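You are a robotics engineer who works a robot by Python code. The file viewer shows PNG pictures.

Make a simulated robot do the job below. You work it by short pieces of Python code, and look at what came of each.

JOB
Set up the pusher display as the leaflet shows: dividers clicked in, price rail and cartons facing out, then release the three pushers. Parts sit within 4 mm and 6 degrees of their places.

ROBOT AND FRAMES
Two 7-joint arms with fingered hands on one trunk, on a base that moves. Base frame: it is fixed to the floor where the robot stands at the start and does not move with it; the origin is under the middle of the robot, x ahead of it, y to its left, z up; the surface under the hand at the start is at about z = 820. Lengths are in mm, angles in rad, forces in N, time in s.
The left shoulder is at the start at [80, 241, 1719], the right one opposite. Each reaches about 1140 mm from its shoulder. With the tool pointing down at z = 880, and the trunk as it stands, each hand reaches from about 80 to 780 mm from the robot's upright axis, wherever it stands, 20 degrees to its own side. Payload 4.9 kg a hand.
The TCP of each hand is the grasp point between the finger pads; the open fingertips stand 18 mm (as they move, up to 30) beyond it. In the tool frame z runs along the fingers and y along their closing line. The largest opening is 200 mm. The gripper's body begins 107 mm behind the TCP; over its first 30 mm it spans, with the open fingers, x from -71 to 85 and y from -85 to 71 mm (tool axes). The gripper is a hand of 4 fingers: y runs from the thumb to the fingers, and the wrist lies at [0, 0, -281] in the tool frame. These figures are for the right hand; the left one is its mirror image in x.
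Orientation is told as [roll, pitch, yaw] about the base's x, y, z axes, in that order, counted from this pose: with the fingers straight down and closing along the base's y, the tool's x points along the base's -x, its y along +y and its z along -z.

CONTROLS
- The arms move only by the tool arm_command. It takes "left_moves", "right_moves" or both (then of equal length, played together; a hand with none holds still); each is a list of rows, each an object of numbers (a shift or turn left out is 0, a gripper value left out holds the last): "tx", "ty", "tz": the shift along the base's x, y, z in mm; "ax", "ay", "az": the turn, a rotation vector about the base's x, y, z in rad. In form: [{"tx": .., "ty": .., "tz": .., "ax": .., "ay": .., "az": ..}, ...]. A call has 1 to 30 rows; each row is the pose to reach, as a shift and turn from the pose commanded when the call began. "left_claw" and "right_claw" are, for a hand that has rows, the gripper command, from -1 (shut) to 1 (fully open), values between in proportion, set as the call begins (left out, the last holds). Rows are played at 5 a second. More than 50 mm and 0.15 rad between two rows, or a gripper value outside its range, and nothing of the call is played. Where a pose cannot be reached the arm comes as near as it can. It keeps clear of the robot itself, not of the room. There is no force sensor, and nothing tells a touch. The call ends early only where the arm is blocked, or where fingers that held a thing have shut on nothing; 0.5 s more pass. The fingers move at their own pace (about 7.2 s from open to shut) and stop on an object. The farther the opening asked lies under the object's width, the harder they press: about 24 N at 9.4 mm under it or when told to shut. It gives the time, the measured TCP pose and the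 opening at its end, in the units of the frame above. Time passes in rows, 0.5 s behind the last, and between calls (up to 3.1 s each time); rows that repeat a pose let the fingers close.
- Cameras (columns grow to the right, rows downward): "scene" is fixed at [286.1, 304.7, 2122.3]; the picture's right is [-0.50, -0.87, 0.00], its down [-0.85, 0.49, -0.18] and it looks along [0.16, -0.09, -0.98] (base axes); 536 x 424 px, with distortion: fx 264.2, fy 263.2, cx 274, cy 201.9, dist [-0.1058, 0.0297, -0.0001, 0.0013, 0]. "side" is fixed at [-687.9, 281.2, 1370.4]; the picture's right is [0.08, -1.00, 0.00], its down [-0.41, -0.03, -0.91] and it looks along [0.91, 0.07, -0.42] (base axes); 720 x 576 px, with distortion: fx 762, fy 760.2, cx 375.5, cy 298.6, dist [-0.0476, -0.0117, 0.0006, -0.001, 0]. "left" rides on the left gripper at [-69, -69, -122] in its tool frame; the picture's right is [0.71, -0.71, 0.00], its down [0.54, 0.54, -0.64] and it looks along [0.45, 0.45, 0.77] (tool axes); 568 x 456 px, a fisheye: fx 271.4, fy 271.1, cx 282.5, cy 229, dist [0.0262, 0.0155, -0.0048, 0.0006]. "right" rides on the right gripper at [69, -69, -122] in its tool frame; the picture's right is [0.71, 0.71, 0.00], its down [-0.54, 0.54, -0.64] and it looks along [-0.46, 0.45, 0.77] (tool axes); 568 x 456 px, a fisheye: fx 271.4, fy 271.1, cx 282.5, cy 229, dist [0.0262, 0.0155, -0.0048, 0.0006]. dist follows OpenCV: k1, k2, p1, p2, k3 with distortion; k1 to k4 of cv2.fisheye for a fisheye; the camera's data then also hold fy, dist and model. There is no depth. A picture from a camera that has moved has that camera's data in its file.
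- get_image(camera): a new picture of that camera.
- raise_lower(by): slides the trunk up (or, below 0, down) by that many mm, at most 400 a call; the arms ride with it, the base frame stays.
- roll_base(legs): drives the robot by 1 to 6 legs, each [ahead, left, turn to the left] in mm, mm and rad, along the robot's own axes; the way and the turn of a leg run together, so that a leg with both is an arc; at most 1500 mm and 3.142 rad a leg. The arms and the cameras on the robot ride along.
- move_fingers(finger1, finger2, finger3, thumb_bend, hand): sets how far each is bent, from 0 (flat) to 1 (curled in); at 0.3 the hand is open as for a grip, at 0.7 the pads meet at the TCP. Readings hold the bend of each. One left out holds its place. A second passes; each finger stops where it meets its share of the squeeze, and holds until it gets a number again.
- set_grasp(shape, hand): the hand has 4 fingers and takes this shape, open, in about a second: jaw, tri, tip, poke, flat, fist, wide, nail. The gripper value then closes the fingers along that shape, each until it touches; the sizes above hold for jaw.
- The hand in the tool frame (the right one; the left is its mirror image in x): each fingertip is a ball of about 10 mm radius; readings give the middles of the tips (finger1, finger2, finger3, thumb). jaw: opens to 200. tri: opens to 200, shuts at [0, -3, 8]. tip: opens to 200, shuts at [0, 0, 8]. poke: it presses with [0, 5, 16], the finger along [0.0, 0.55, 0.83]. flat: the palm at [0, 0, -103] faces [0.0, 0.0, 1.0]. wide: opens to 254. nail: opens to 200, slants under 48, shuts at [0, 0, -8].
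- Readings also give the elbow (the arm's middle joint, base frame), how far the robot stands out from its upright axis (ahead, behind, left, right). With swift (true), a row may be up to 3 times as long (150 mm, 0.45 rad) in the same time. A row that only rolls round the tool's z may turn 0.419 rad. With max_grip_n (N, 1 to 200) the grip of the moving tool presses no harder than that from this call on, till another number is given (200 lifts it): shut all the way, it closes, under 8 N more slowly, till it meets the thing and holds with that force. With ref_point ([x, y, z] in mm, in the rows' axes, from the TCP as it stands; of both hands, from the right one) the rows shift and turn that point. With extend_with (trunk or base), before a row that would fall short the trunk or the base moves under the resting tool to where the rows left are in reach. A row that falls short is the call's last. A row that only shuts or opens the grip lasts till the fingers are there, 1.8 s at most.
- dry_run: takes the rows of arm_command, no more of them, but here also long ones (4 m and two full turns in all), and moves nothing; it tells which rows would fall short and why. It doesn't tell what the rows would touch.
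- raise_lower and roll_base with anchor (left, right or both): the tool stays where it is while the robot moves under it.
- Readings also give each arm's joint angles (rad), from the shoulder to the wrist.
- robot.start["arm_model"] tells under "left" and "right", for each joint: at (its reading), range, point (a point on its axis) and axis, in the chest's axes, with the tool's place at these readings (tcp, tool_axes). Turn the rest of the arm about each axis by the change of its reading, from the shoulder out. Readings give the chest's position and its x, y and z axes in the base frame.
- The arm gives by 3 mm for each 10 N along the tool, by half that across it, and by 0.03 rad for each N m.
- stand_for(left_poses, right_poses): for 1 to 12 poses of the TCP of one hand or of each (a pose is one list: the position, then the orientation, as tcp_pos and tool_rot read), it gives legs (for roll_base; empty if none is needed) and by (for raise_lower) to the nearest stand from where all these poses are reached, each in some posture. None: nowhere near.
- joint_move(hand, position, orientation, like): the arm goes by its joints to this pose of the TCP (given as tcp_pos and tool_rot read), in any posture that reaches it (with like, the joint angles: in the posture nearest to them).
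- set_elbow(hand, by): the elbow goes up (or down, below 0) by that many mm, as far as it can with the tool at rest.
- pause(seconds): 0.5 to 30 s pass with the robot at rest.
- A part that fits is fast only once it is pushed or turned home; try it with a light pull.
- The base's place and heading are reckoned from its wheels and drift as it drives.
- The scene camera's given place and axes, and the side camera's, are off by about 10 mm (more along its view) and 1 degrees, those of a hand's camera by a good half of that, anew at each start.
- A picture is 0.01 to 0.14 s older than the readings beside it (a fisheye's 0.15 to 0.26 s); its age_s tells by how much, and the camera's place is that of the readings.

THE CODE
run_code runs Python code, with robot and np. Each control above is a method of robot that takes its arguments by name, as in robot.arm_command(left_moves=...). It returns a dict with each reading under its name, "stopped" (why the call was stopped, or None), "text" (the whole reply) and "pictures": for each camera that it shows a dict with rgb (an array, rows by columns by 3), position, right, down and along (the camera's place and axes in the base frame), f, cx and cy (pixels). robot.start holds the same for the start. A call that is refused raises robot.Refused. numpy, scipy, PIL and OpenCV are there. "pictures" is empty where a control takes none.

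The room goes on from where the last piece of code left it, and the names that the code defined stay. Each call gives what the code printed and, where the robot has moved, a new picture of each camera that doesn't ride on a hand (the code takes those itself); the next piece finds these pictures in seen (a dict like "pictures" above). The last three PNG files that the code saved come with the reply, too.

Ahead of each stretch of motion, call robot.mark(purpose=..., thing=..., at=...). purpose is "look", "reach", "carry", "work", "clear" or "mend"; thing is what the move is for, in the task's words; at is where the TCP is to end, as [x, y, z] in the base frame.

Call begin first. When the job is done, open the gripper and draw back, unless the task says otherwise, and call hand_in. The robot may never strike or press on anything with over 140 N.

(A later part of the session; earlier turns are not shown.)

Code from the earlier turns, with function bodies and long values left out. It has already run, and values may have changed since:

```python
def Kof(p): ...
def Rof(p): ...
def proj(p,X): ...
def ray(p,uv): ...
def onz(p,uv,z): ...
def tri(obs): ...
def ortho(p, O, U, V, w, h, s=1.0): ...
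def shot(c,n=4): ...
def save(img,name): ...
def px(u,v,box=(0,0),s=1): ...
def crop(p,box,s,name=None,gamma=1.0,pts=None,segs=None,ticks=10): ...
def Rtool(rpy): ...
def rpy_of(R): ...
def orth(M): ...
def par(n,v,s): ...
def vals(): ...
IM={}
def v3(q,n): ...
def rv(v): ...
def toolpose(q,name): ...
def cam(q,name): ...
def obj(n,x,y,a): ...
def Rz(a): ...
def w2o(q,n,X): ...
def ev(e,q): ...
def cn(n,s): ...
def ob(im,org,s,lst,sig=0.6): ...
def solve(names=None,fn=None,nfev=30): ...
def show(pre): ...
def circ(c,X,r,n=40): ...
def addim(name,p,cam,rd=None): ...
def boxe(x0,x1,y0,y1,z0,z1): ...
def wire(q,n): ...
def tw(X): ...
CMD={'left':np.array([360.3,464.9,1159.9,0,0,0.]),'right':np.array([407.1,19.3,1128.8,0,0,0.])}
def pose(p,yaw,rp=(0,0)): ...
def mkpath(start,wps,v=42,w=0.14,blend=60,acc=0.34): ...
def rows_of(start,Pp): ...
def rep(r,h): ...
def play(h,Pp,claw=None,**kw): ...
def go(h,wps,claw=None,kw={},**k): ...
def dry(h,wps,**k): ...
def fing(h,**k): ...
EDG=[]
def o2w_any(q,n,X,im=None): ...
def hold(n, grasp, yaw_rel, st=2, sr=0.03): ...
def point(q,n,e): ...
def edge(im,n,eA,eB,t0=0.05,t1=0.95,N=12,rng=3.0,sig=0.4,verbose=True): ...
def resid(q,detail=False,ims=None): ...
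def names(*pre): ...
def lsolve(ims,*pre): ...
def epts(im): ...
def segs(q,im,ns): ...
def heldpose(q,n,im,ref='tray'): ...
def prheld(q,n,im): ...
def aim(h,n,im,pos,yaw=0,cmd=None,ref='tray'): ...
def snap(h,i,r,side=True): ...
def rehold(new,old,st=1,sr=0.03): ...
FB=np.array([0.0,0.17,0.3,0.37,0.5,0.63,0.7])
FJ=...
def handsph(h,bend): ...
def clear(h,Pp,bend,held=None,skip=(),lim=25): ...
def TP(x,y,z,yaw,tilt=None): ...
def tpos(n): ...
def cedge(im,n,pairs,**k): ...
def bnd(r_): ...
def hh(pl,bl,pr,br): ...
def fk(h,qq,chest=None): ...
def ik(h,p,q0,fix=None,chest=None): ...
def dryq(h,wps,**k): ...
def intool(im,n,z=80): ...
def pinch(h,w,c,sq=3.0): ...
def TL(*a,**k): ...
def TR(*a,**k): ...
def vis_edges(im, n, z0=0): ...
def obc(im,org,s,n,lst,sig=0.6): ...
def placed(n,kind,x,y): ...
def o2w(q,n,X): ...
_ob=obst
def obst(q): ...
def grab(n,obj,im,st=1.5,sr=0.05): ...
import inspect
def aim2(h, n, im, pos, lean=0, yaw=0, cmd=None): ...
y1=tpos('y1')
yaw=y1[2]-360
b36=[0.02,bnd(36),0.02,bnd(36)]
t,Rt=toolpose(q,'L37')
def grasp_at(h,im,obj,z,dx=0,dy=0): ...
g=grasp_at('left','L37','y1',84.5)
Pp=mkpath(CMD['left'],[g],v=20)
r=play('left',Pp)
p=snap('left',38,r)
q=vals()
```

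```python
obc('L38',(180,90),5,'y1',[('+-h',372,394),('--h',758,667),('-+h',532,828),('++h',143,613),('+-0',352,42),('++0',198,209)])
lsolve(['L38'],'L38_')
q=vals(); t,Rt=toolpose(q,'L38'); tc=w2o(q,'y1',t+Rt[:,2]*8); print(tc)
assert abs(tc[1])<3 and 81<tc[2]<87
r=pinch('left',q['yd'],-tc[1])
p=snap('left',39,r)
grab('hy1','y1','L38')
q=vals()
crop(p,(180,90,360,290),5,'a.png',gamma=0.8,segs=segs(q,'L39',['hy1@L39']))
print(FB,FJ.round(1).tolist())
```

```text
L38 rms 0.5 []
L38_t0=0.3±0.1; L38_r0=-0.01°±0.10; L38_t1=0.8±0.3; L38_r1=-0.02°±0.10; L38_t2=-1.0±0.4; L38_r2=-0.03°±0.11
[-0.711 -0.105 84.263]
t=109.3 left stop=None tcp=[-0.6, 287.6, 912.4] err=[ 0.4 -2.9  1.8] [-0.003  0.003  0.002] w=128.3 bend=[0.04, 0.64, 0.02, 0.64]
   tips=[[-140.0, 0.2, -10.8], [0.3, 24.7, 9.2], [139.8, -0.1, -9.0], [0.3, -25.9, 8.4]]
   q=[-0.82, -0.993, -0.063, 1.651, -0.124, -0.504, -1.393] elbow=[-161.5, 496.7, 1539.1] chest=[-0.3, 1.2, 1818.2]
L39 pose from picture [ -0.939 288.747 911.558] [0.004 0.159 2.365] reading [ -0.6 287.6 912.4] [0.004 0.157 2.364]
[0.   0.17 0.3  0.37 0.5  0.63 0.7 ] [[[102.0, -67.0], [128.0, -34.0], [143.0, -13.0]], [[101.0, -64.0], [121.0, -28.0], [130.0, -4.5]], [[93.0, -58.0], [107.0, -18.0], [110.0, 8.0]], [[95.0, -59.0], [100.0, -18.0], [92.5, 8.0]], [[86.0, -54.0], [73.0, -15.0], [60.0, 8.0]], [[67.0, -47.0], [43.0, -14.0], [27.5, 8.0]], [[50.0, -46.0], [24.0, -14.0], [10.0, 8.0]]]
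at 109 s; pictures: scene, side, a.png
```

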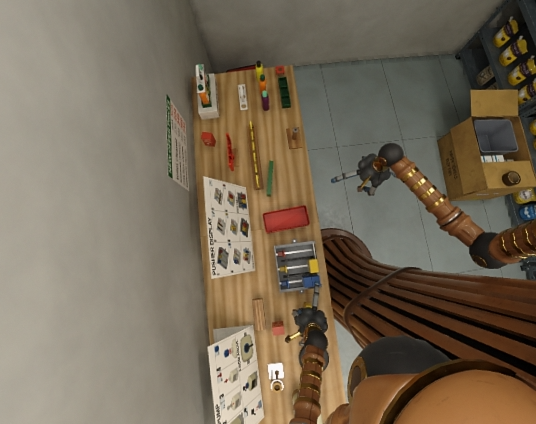

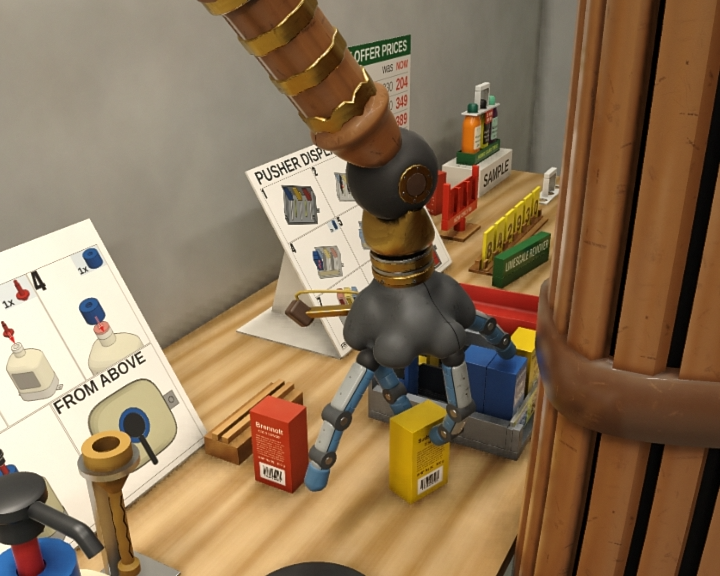

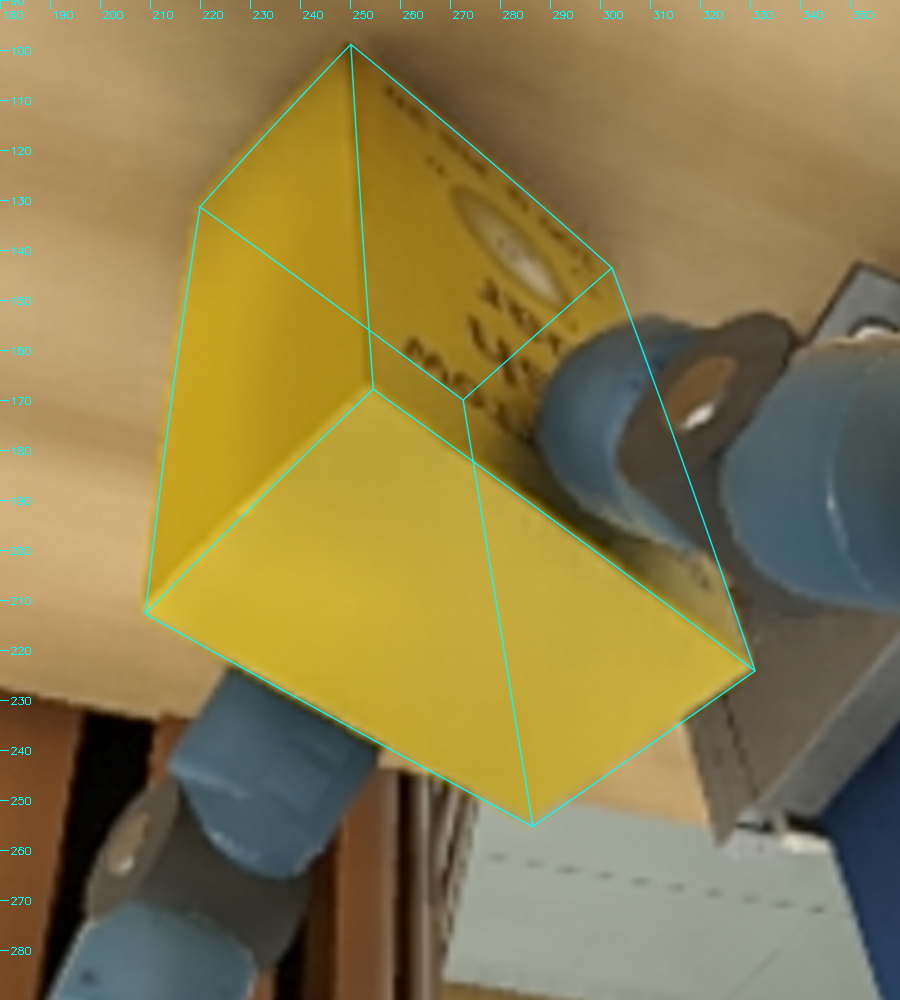

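```python
b64=[0.02,0.64,0.02,0.64]
hov=aim2('left','hy1','L39',[-3.8,-20,64],lean=14,cmd=CMD['left']); 
while hov[5]<CMD['left'][5]+2: hov[5]+=2*np.pi
print(hov,w2o(q,'tray',hov[:3]))
def wp(x,y,z,f,a=CMD['left'].copy(),b=hov):
    return np.r_[TL(x,y,z,0)[:3],a[3:]+(b[3:]-a[3:])*f]
wps=[wp(-204.5,-16,140,0.0),wp(-195,0,222,0.25),wp(-40,15,232,0.70),wp(-3.5,10,205,0.96),hov]
Pp=mkpath(CMD['left'],wps,blend=[25,50,40,25])
print(len(Pp),clear('left',Pp,b64,held='hy1'),dryq('left',wps,blend=[25,50,40,25]))
```

```text
[192.063 228.952 975.185  -0.248   0.153  -0.444] [ -4.384   4.751 156.358]
29 [(9.2, 'div1', 'held', np.float64(28.0)), (10.2, 'B2', 'held', np.float64(24.75)), (11.0, 'div2', 'held', np.float64(28.0)), (13.5, 'table', 'held', np.float64(0.0)), (14.3, 'Y1', 'held', np.float64(28.0)), (21.5, 'B1', 'held', np.float64(28.0))] (29, 'every row is in reach')
at 109 s; pictures: scene, side
```

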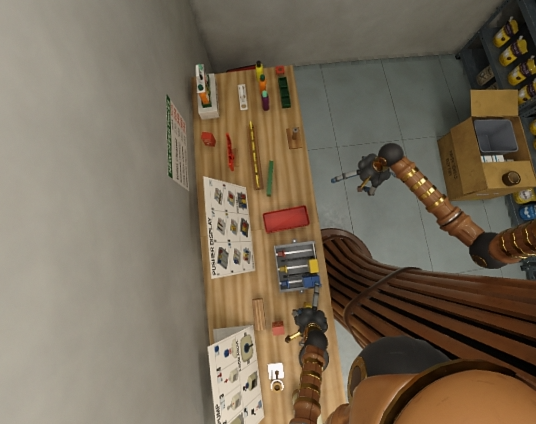

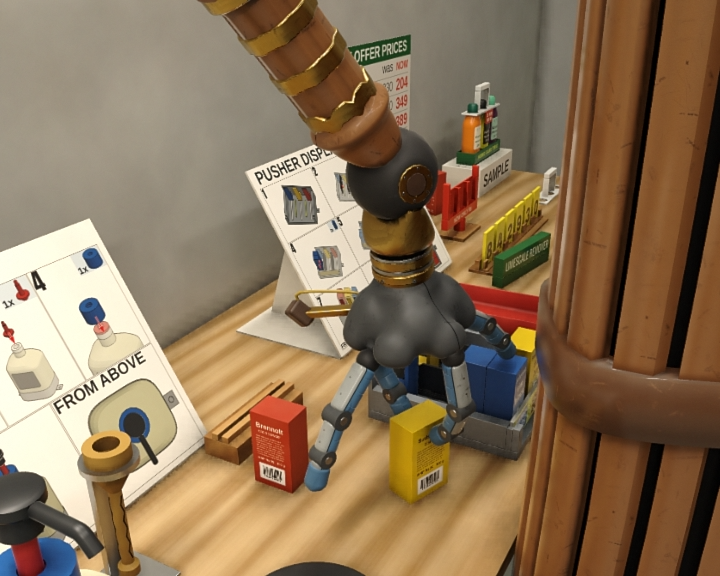

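```python
wps=[wp(-204.5,-16,140,0.0),wp(-195,0,222,0.25),wp(-40,15,232,0.75),wp(-3.5,10,208,0.99),hov]
Pp=mkpath(CMD['left'],wps,blend=[25,50,40,20],w=0.145)
c=clear('left',Pp,b64,held='hy1'); print(len(Pp),c); assert c[0][0]>8 and len(Pp)<=30
robot.mark(purpose='carry',thing='second yellow carton',at=[float(x) for x in TL(-4,-6,104,0)[:3]])
r=play('left',Pp)
p=snap('left',40,r)
q=vals()
crop(p,(0,0,568,456),2,'a.png',gamma=0.8,segs=segs(q,'L40',['tray','hy1@L40','B1','B2','Y1']),ticks=20)
crop(p,(180,70,380,290),5,'b.png',gamma=0.8)
crop(IM['S40']['p'],(410,260,560,420),6,'c.png',gamma=0.8)
```

```text
29 [(9.2, 'div1', 'held', np.float64(28.0)), (11.0, 'div2', 'held', np.float64(28.0)), (13.3, 'table', 'held', np.float64(0.0)), (13.9, 'B2', 'held', np.float64(25.25)), (14.3, 'Y1', 'held', np.float64(28.0)), (21.5, 'B1', 'held', np.float64(28.0))]
t=118.5 left stop=None tcp=[191.7, 226.3, 976.6] err=[-0.4 -2.7  1.4] [-0.001  0.001 -0.002] w=128.0 bend=[0.04, 0.63, 0.02, 0.64]
   tips=[[-140.0, 0.2, -10.8], [-0.4, 26.1, 9.1], [139.8, -0.1, -9.0], [0.4, -25.6, 9.4]]
   q=[-0.134, -0.557, 0.119, 1.794, 0.229, -1.487, 1.122] elbow=[-118.5, 273.2, 1418.7] chest=[1.9, 1.2, 1819.6]
L40 pose from picture [193.613 226.898 976.929] [-0.248  0.152 -0.447] reading [191.7 226.3 976.6] [-0.249  0.153 -0.446]
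at 118 s; pictures: scene, side, a.png, b.png, c.png
```

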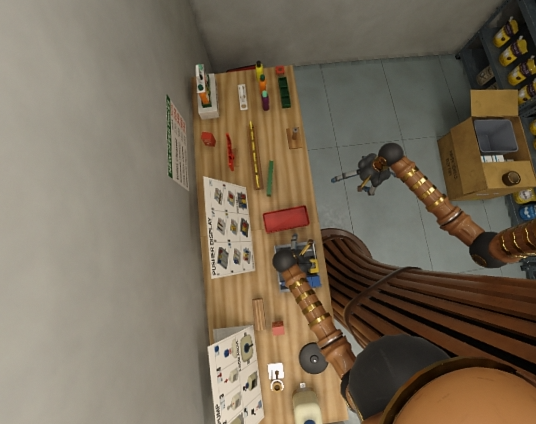

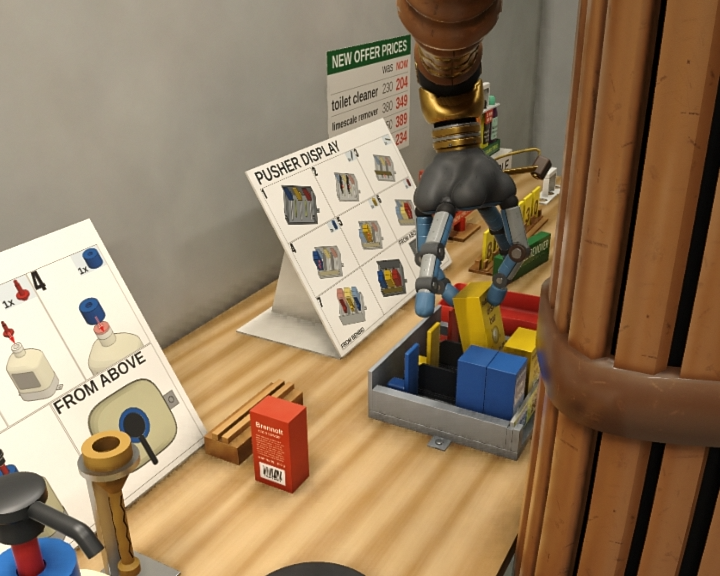

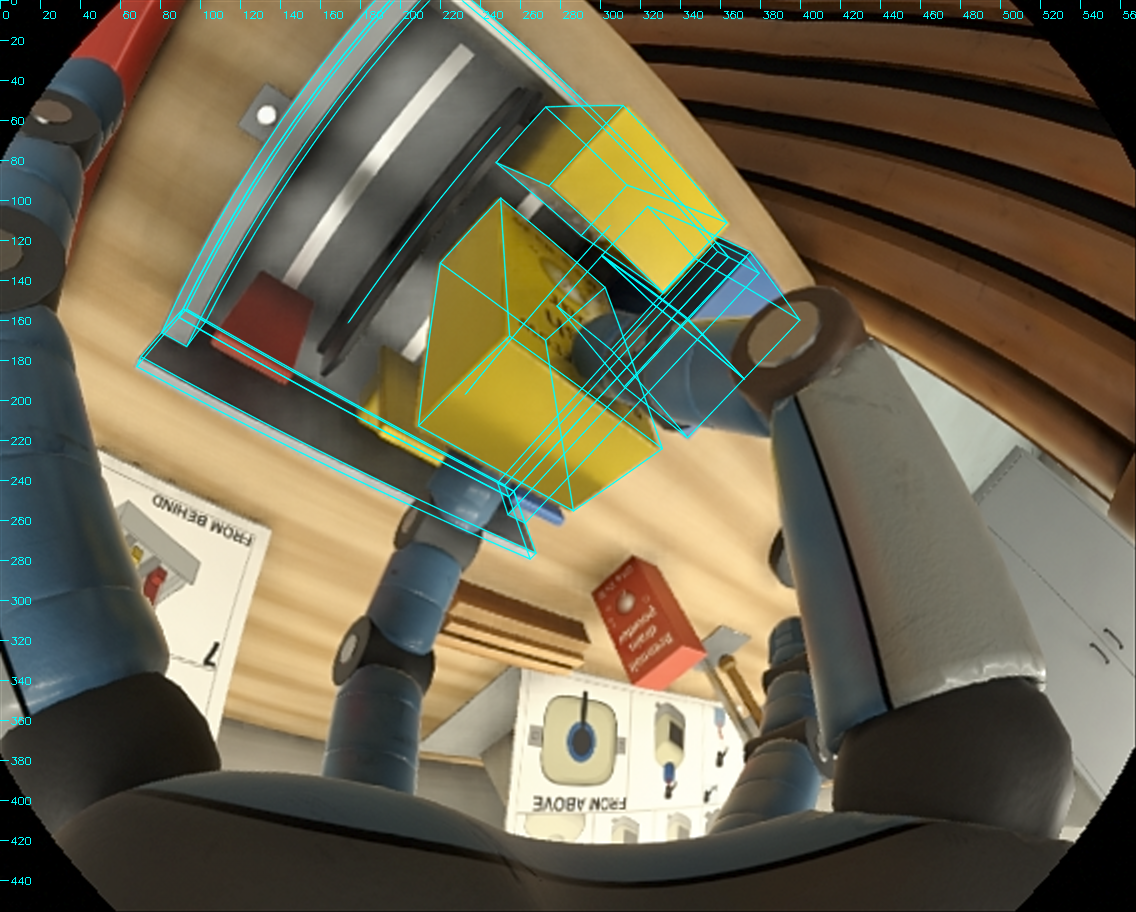

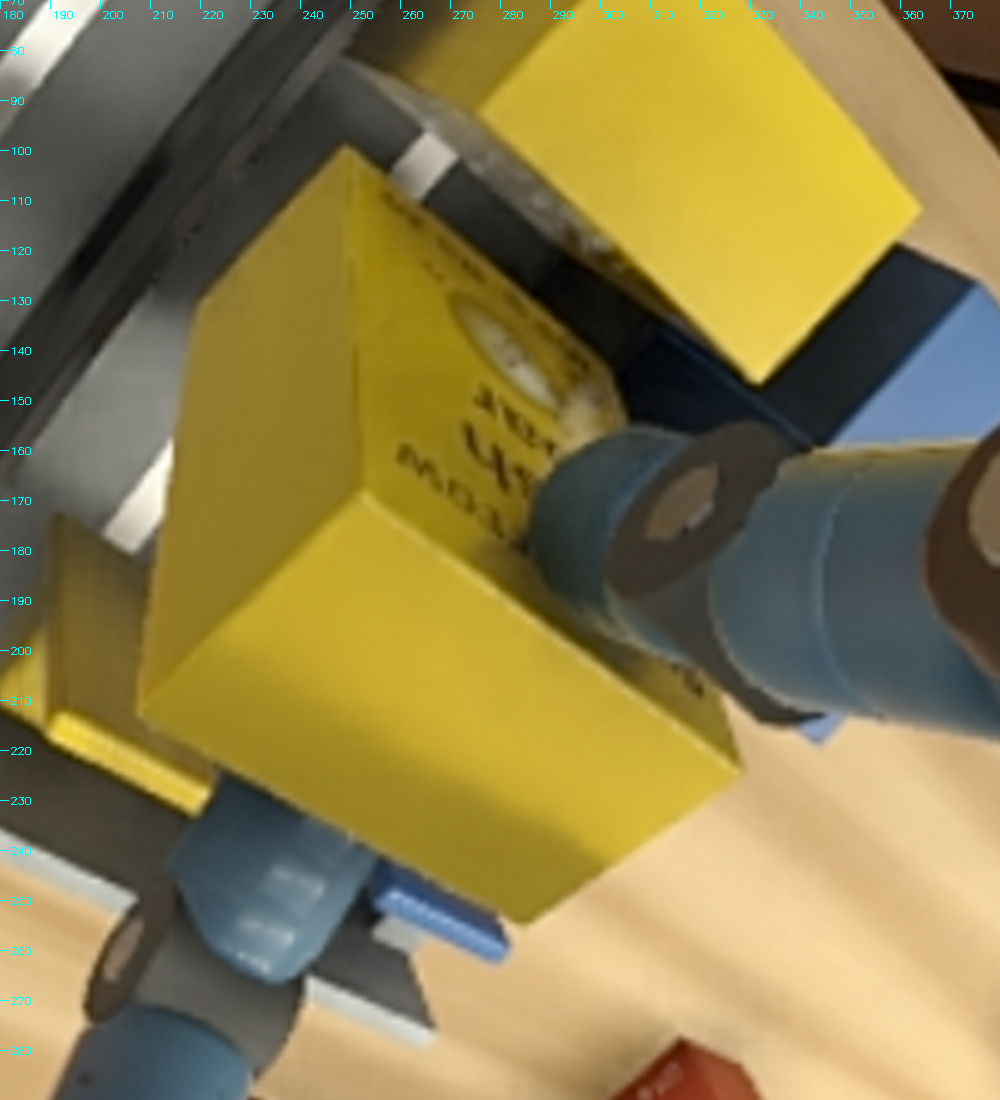

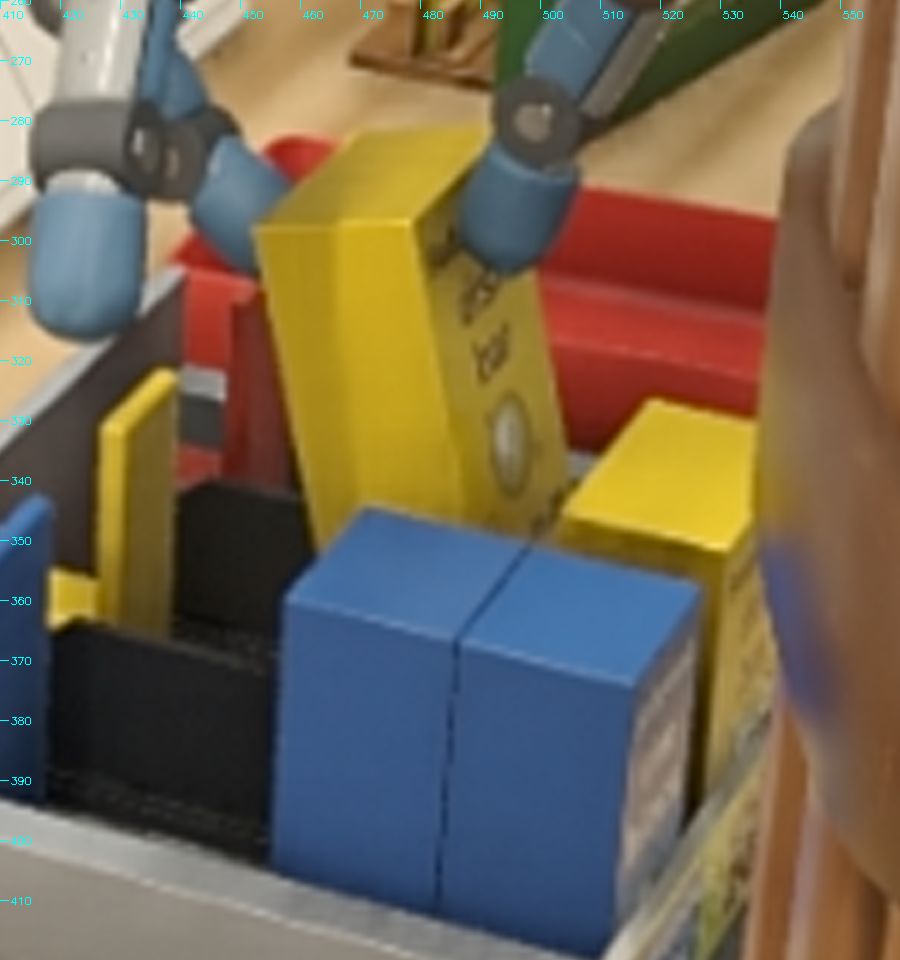

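```python
obc('L40',(180,70),5,'hy1@L40',[('+-h',364,492),('--h',744,769),('-+h',522,926),('++h',135,713),('+-0',347,143),('++0',196,304)])
obc('S40',(410,260),6,'hy1@L40',[('-+h',254,228),('--h',411,223),('++h',358,131)])
obc('L40',(180,70),5,'Y1',[('++h',479,113),('-+h',759,385),('--h',924,209)])
obc('S40',(410,260),6,'Y1',[('-+h',560,512),('--h',725,550),('++h',650,399)])
lsolve(['L40','S40'],'L40_','hy1_','Y1_')
cedge('L40','hy1@L40',['+-0 ++0','++0 ++h','--h -+h','--0 +-0 0.2 0.9'])
cedge('S40','hy1@L40',['-+0 -+h 0.3 0.9','+-0 +-h 0.2 0.55'])
cedge('L40','Y1',['--h +-h','--h -+h','+-h ++h','-+h ++h'])
print([e[1:4] for e in EDG if e[1]=='tray' and e[0][0]=='L'][-8:])
lsolve(['L40','S40'],'L40_','hy1_','Y1_')
q=vals(); prheld(q,'hy1','L40'); print(tpos('Y1'))
crop(IM['L40']['p'],(60,0,380,290),3.5,'a.png',gamma=0.7,segs=segs(q,'L40',['tray','hy1@L40','Y1']),ticks=20)
```

```text
L40 rms 0.25 []
S40 rms 0.18 []
Y1_x=162.9±0.6; Y1_y=163.6±0.3; Y1_a=-23.77°±0.39; hy1_t0=-0.5±0.2; hy1_r0=0.31°±0.25; hy1_t1=1.0±0.2; hy1_r1=-0.07°±0.22; hy1_t2=0.4±0.4; hy1_r2=0.29°±0.28; L40_t0=0.4±0.5; L40_r0=0.01°±0.11; L40_t1=0.2±0.3; L40_r1=-0.02°±0.11; L40_t2=-0.3±0.4; L40_r2=0.01°±0.11
L40 hy1@L40 (0.5*yw,-0.5*yd,0) | (0.5*yw,0.5*yd,0) 5 [ 0.   0.  -0.1 -0.1 -0.2]
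L40 hy1@L40 (0.5*yw,0.5*yd,0) | (0.5*yw,0.5*yd,yh) 5 [ 0.  -0.1 -0.2  2.1  0.6]
L40 hy1@L40 (-0.5*yw,-0.5*yd,yh) | (-0.5*yw,0.5*yd,yh) 5 [-0.3 -0.3 -0.4 -0.3 -0.5]
L40 hy1@L40 (-0.5*yw,-0.5*yd,0) | (0.5*yw,-0.5*yd,0) 5 [ 0.2  0.2  0.  -0.1 -0.1]
S40 hy1@L40 (-0.5*yw,0.5*yd,0) | (-0.5*yw,0.5*yd,yh) 5 [-0.8 -0.8 -0.7 -0.6 -0.6]
S40 hy1@L40 (0.5*yw,-0.5*yd,0) | (0.5*yw,-0.5*yd,yh) 5 [-0.6 -0.6 -0.5 -0.6 -0.5]
L40 Y1 (-0.5*yw,-0.5*yd,yh) | (0.5*yw,-0.5*yd,yh) 5 [0.1 0.3 0.2 0.3 0.3]
L40 Y1 (-0.5*yw,-0.5*yd,yh) | (-0.5*yw,0.5*yd,yh) 5 [-0.2 -0.2 -0.2 -0.2 -0.2]
L40 Y1 (0.5*yw,-0.5*yd,yh) | (0.5*yw,0.5*yd,yh) 5 [0.3 0.3 0.4 0.5 0.5]
L40 Y1 (-0.5*yw,0.5*yd,yh) | (0.5*yw,0.5*yd,yh) 5 [-0.8 -0.6 -0.5 -0.3 -0.4]
[('tray', 'W-ts,-D,hb', 'W-ts,D,hb'), ('tray', 'W,-D,hs', 'W,D,hs'), ('tray', '-W+ts,-D,hs', '-W+ts,D,hs'), ('tray', '-W,-D,hs', '-W,D,hs'), ('tray', 'W,-D,hs', 'W,D,hs'), ('tray', '-W+ts,-D,hs', '-W+ts,D,hs'), ('tray', '-W,-D,hs', '-W,D,hs'), ('tray', '-W,-D,0', 'W,-D,0')]
L40 rms 0.29 []
L40 edges rms 0.38 [('hy1@L40', '(0.5*yw,0.5*yd,0)', '(0.5*yw,0.5*yd,yh)', array([ 0. ,  0.2,  0.3, -2. , -0.4]))]
S40 rms 0.25 []
S40 edges rms 0.28 []
Y1_x=163.2±0.5; Y1_y=164.0±0.3; Y1_a=-23.80°±0.31; hy1_t0=-0.6±0.2; hy1_r0=0.26°±0.17; hy1_t1=1.0±0.2; hy1_r1=0.06°±0.16; hy1_t2=0.1±0.3; hy1_r2=0.29°±0.24; L40_t0=0.2±0.5; L40_r0=0.06°±0.11; L40_t1=0.6±0.2; L40_r1=-0.04°±0.11; L40_t2=-0.9±0.4; L40_r2=0.02°±0.11
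hy1 in tray [ -2.89 -18.65  67.42] [-14.52  -0.12  -0.51]
[ -5.369 -66.362  -0.614]
at 118 s; pictures: a.png
```

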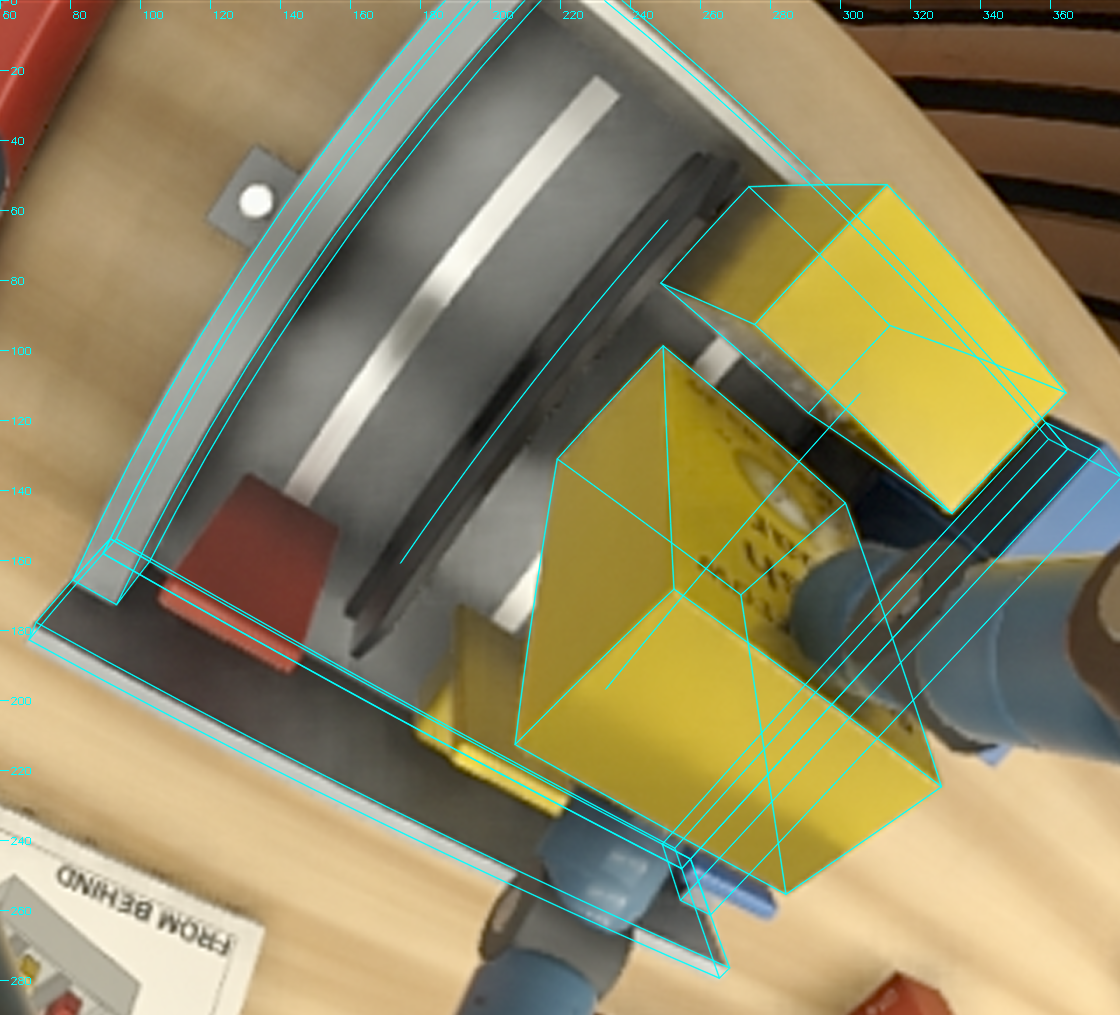

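```python
for e in [('W,-D,hs','W,D,hs'),('W-ts,-D,hs','W-ts,D,hs')]: edge('L40','tray',*e,t0=0.25,t1=0.9,N=6)
lsolve(['L40','S40'],'L40_','hy1_','Y1_'); q=vals(); prheld(q,'hy1','L40'); print(tpos('Y1'))
hb=q['hb']; t,Rt=toolpose(q,'L40'); dd=np.r_[t-CMD['left'][:3],0,0,0]
wps=[aim2('left','hy1','L40',[-3.6,-24,45],15),aim2('left','hy1','L40',[-3.6,-29.2,20],15),aim2('left','hy1','L40',[-3.6,-29.6,hb-0.3],15)]
Pp=mkpath(CMD['left'],wps,v=14,blend=4)
print(len(Pp),clear('left',Pp+dd,b64,held='hy1')); print(clear('left',Pp+dd,b64)); print(clear('left',Pp[-1]+dd,[0.02,bnd(36),0.02,bnd(29)]))
print(dryq('left',wps,v=14,blend=4))
```

```text
L40 tray W,-D,hs | W,D,hs 6 [ 0.6  0.6  0.3  0.5  0.5 -0. ]
L40 tray W-ts,-D,hs | W-ts,D,hs 6 [0.8 0.7 0.9 0.7 0.7 0.8]
L40 rms 0.29 []
L40 edges rms 0.35 [('hy1@L40', '(0.5*yw,0.5*yd,0)', '(0.5*yw,0.5*yd,yh)', array([ 0. ,  0.2,  0.3, -1.9, -0.4]))]
S40 rms 0.3 []
S40 edges rms 0.26 []
Y1_x=162.8±0.4; Y1_y=164.0±0.2; Y1_a=-23.81°±0.31; hy1_t0=-0.7±0.2; hy1_r0=0.25°±0.17; hy1_t1=0.9±0.2; hy1_r1=0.07°±0.16; hy1_t2=0.0±0.3; hy1_r2=0.29°±0.24; L40_t0=-0.1±0.3; L40_r0=0.08°±0.11; L40_t1=0.6±0.2; L40_r1=-0.00°±0.10; L40_t2=-0.9±0.4; L40_r2=0.01°±0.10
hy1 in tray [ -3.29 -18.75  67.49] [-14.51  -0.07  -0.52]
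[ -5.764 -66.456  -0.619]
7 [(-0.3, 'floor', 'held', np.float64(6.0)), (2.4, 'Y1', 'held', np.float64(6.0)), (6.4, 'div1', 'held', np.float64(4.0)), (6.4, 'div2', 'held', np.float64(0.5)), (12.0, 'table', 'held', np.float64(6.0)), (13.4, 'pushy', 'f21', np.float64(6.0)), (17.5, 'B2', 'held', np.float64(4.0)), (17.8, 'B1', 'held', np.float64(6.0))]
[(5.0, 'Y1', 'th2', np.float64(6.0)), (13.4, 'pushy', 'f21', np.float64(6.0))]
[(1.7, 'Y1', 'th2', np.float64(0.0)), (5.2, 'pushy', 'f21', np.float64(0.0))]
(7, 'every row is in reach')
at 118 s; pictures: scene, side
```

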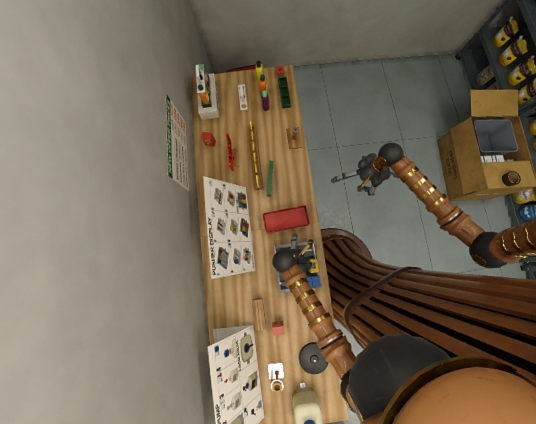

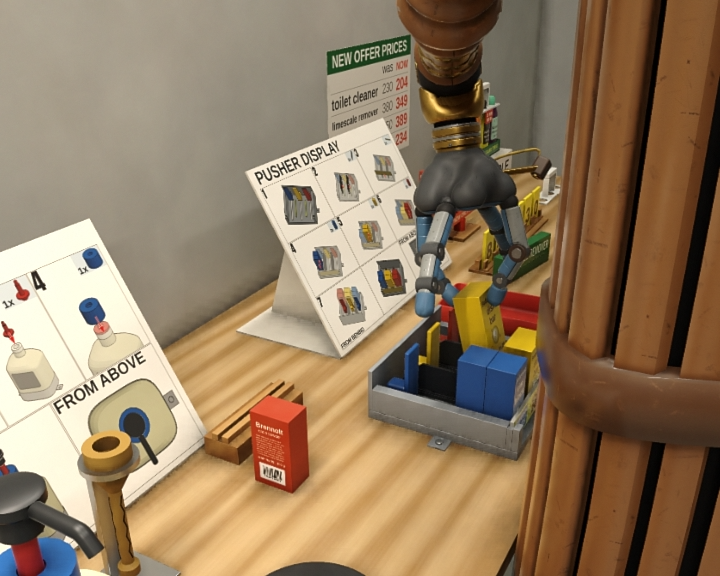

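```python
robot.mark(purpose='carry',thing='second yellow carton',at=[float(x) for x in wps[-1][:3]])
r=play('left',Pp)
p=snap('left',41,r)
q=vals(); prheld(q,'hy1','L41')
crop(p,(140,40,440,300),4,'a.png',gamma=0.8,segs=segs(q,'L41',['hy1@L41','Y1']),ticks=20)
crop(IM['S41']['p'],(410,280,560,420),6,'b.png',gamma=0.8,segs=segs(q,'S41',['hy1@L41','Y1']),ticks=20)
```

```text
t=120.3 left stop=None tcp=[190.1, 217.5, 925.1] err=[ 2.1 -2.9  1. ] [ 0.     0.002 -0.003] w=128.0 bend=[0.04, 0.63, 0.02, 0.64]
   tips=[[-140.0, 0.2, -10.8], [-0.4, 26.1, 9.1], [139.8, -0.1, -9.0], [0.4, -25.6, 9.4]]
   q=[-0.126, -0.504, 0.101, 1.628, 0.229, -1.379, 1.11] elbow=[-98.1, 267.1, 1408.9] chest=[1.8, 1.1, 1819.6]
L41 pose from picture [188.175 218.763 925.16 ] [-0.258  0.157 -0.439] reading [190.1 217.5 925.1] [-0.257  0.156 -0.439]
hy1 in tray [ -2.93 -29.37  16.95] [-15.1    0.13  -0.02]
at 120 s; pictures: scene, side, a.png, b.png
```

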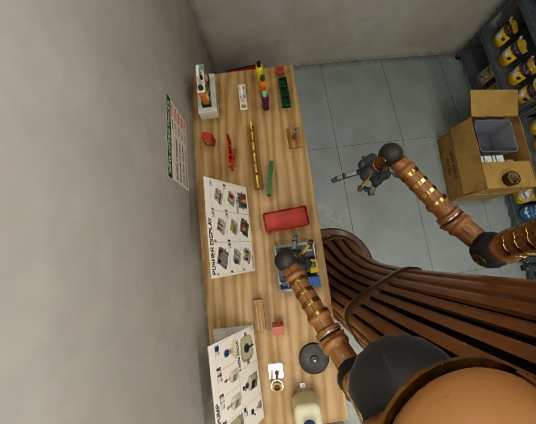

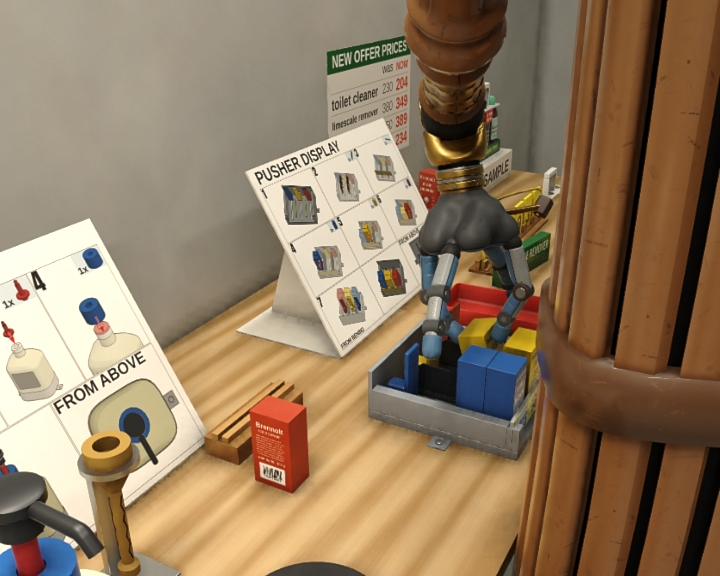

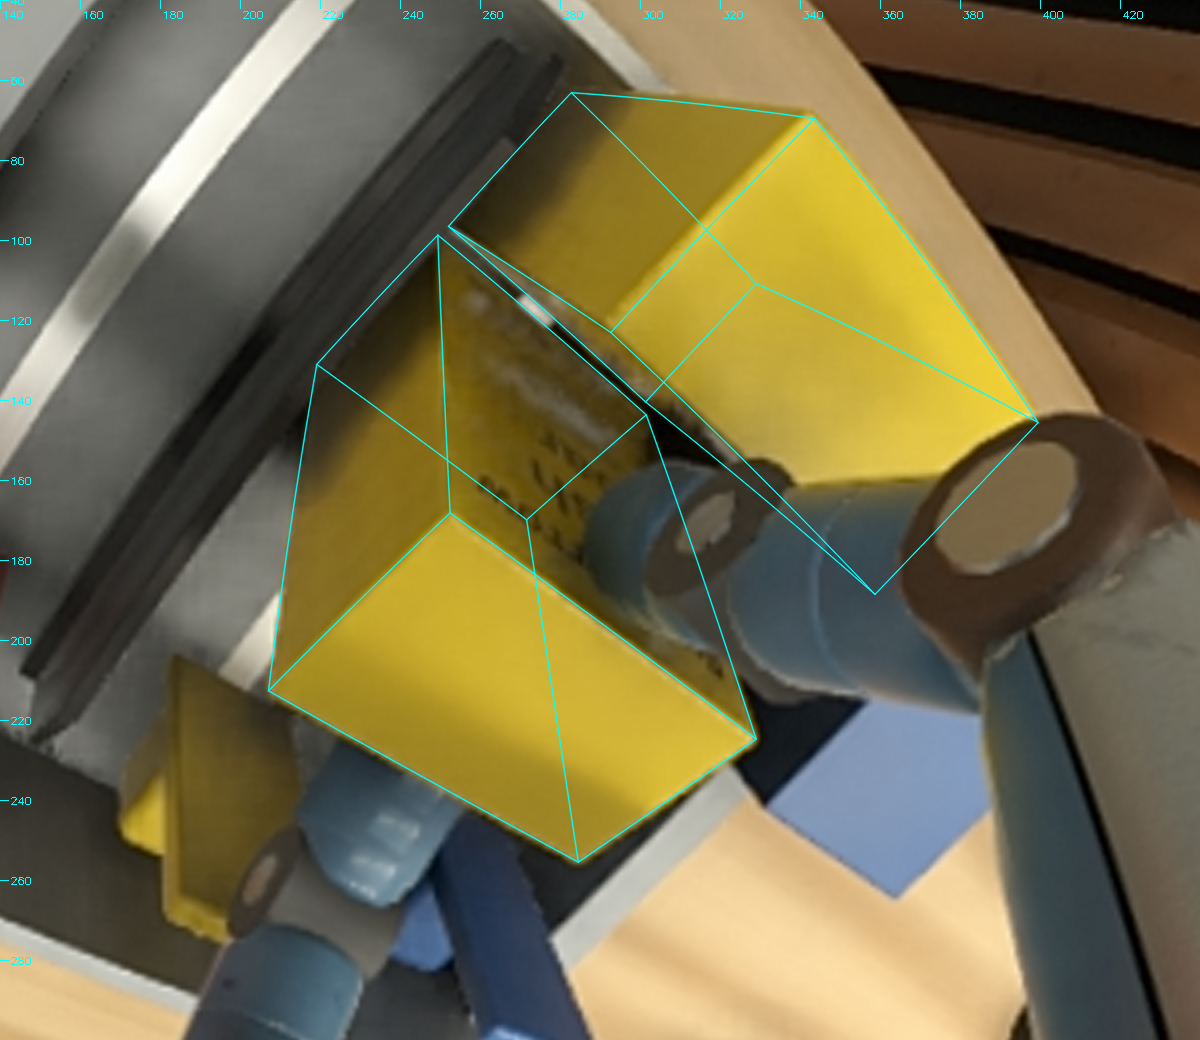

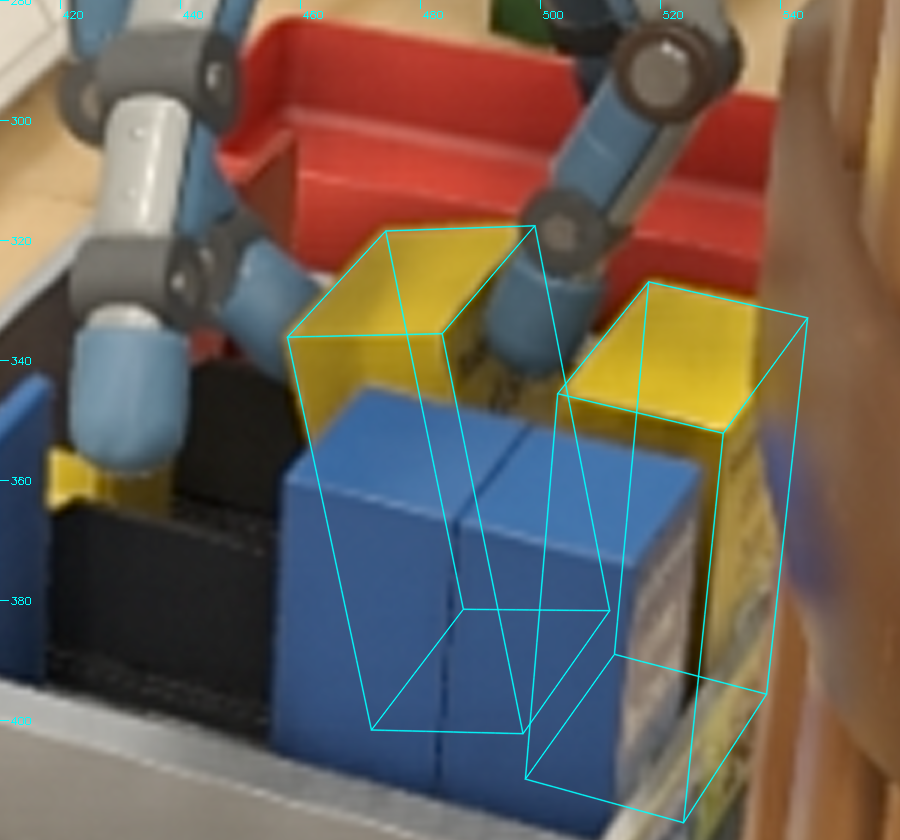

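```python
placed('Y2','y1',-3.0,-29.9)
r1=tpos('r1')
up=CMD['left']+np.r_[Rz(q['tray_a'])@[0,-3,16],0,0,0]; up2=CMD['left']+np.r_[Rz(q['tray_a'])@[0,-3,50],0,0,0]
for yaw in (90,-90):
    tl=[-4.5,0,0]
    g=TL(r1[0],r1[1],92,yaw,tl)
    print(yaw,clear('left',g,b36))
    wps=[up,up2,TL(-150,60,175,yaw*0.6,[-8,4,0]),TL(r1[0],r1[1],128,yaw,tl),g]
    print(dryq('left',wps),clear('left',mkpath(CMD['left'],wps,blend=[2,15,60,5]),b36))
    wps+=[TL(r1[0],r1[1]-20,215,yaw,tl),TL(68,-40,215,yaw-90,[0,4.5,0]),TL(68,-66.8,104,yaw-90,[0,4.5,0])]
    print(dryq('left',wps),clear('left',wps[-1],b36))
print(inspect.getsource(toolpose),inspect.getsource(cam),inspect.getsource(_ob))
```

```text
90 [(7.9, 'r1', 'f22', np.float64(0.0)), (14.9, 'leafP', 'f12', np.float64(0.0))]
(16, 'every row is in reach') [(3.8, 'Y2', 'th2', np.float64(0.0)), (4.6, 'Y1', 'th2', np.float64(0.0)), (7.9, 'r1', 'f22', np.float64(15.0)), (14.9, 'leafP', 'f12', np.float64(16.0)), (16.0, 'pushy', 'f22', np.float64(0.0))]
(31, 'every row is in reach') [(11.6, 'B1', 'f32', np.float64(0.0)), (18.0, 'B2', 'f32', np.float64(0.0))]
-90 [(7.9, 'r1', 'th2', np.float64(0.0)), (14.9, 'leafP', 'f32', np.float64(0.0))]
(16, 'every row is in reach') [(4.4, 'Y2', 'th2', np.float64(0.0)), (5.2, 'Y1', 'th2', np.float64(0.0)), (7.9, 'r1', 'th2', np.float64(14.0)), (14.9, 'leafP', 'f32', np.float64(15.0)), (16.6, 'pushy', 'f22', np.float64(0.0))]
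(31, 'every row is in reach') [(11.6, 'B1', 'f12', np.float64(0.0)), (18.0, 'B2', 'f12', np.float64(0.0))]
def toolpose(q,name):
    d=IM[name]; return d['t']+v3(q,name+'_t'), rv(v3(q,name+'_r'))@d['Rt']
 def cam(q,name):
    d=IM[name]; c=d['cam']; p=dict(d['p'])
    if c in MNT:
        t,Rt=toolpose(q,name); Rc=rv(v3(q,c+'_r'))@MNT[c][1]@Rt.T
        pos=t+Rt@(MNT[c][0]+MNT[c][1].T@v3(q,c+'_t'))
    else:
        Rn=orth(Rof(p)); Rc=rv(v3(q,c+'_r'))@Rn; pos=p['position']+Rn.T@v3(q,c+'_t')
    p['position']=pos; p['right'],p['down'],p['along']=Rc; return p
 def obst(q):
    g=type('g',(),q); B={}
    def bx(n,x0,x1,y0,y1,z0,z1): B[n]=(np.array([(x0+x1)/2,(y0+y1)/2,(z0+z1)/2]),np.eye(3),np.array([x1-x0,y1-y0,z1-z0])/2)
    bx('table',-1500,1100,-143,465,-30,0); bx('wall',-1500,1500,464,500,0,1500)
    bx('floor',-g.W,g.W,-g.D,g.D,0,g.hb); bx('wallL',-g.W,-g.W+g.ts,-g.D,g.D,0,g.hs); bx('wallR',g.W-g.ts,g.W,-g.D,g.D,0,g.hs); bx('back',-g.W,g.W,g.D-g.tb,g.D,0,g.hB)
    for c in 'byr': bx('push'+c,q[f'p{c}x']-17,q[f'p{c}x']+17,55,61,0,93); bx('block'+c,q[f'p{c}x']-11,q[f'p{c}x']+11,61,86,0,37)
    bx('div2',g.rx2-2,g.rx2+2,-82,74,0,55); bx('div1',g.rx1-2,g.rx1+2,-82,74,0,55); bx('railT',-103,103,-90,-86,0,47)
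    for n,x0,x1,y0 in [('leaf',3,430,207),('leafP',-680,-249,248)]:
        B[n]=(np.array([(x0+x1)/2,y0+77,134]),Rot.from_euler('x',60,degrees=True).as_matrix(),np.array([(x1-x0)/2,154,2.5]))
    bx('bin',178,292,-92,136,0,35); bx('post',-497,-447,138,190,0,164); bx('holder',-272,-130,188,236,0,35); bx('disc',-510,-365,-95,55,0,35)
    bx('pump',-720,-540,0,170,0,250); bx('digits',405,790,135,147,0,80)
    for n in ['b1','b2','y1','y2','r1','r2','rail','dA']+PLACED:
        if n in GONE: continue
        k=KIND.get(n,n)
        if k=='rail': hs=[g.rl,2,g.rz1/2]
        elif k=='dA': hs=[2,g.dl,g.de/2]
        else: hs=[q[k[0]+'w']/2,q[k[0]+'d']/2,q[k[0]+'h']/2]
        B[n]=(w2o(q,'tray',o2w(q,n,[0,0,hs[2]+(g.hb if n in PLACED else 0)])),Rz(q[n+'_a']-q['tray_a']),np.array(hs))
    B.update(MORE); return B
at 120 s; pictures: scene, side
```

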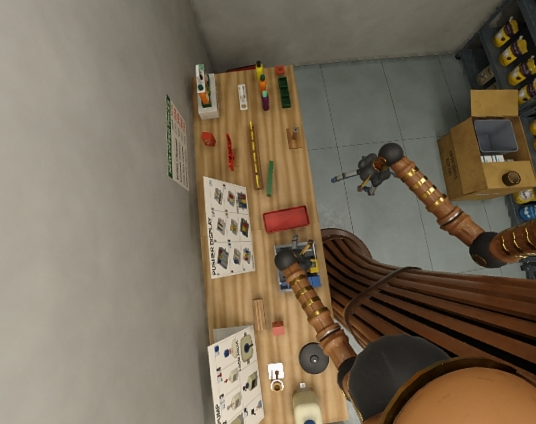

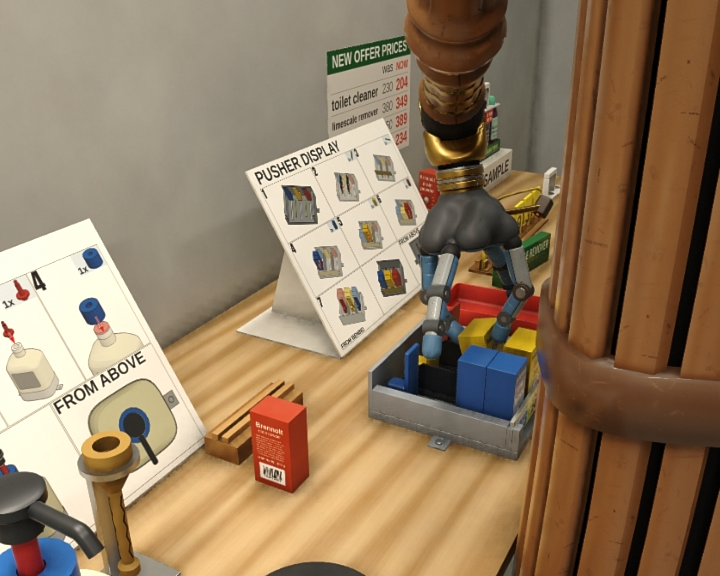

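```python
yaw=r1[2]-180; tl=[-4.5,0,0]
up=CMD['left']+np.r_[Rz(q['tray_a'])@[0,-2,18],0,0,0]; up2=CMD['left']+np.r_[Rz(q['tray_a'])@[0,-5,32],0,0,0]
robot.mark(purpose='clear',thing='second yellow carton',at=[float(x) for x in up2[:3]])
r=fing('left',finger2=bnd(34.5),thumb_bend=bnd(28))
p=snap('left',42,r); q=vals()
crop(p,(140,40,440,300),4,'a.png',gamma=0.8,segs=segs(q,'L42',['hy1@L42','Y1']),ticks=20)
crop(IM['S42']['p'],(410,280,560,420),6,'b.png',gamma=0.8,segs=segs(q,'S42',['hy1@L42','Y1']),ticks=20)
```

```text
t=121.5 left stop=None tcp=[188.5, 217.9, 925.8] err=[ 0.5 -2.5  1.7] [ 0.001  0.005 -0.003] w=128.6 bend=[0.04, 0.6, 0.02, 0.64]
   tips=[[-140.0, 0.2, -10.8], [0.0, 34.3, 10.4], [139.8, -0.1, -9.0], [0.2, -28.4, 9.7]]
   q=[-0.126, -0.506, 0.098, 1.63, 0.227, -1.377, 1.114] elbow=[-100.0, 270.5, 1410.5] chest=[0.3, -0.6, 1820.4]
L42 pose from picture [189.173 217.779 924.282] [-0.256  0.156 -0.441] reading [188.5 217.9 925.8] [-0.257  0.159 -0.439]
at 122 s; pictures: scene, side, a.png, b.png
```

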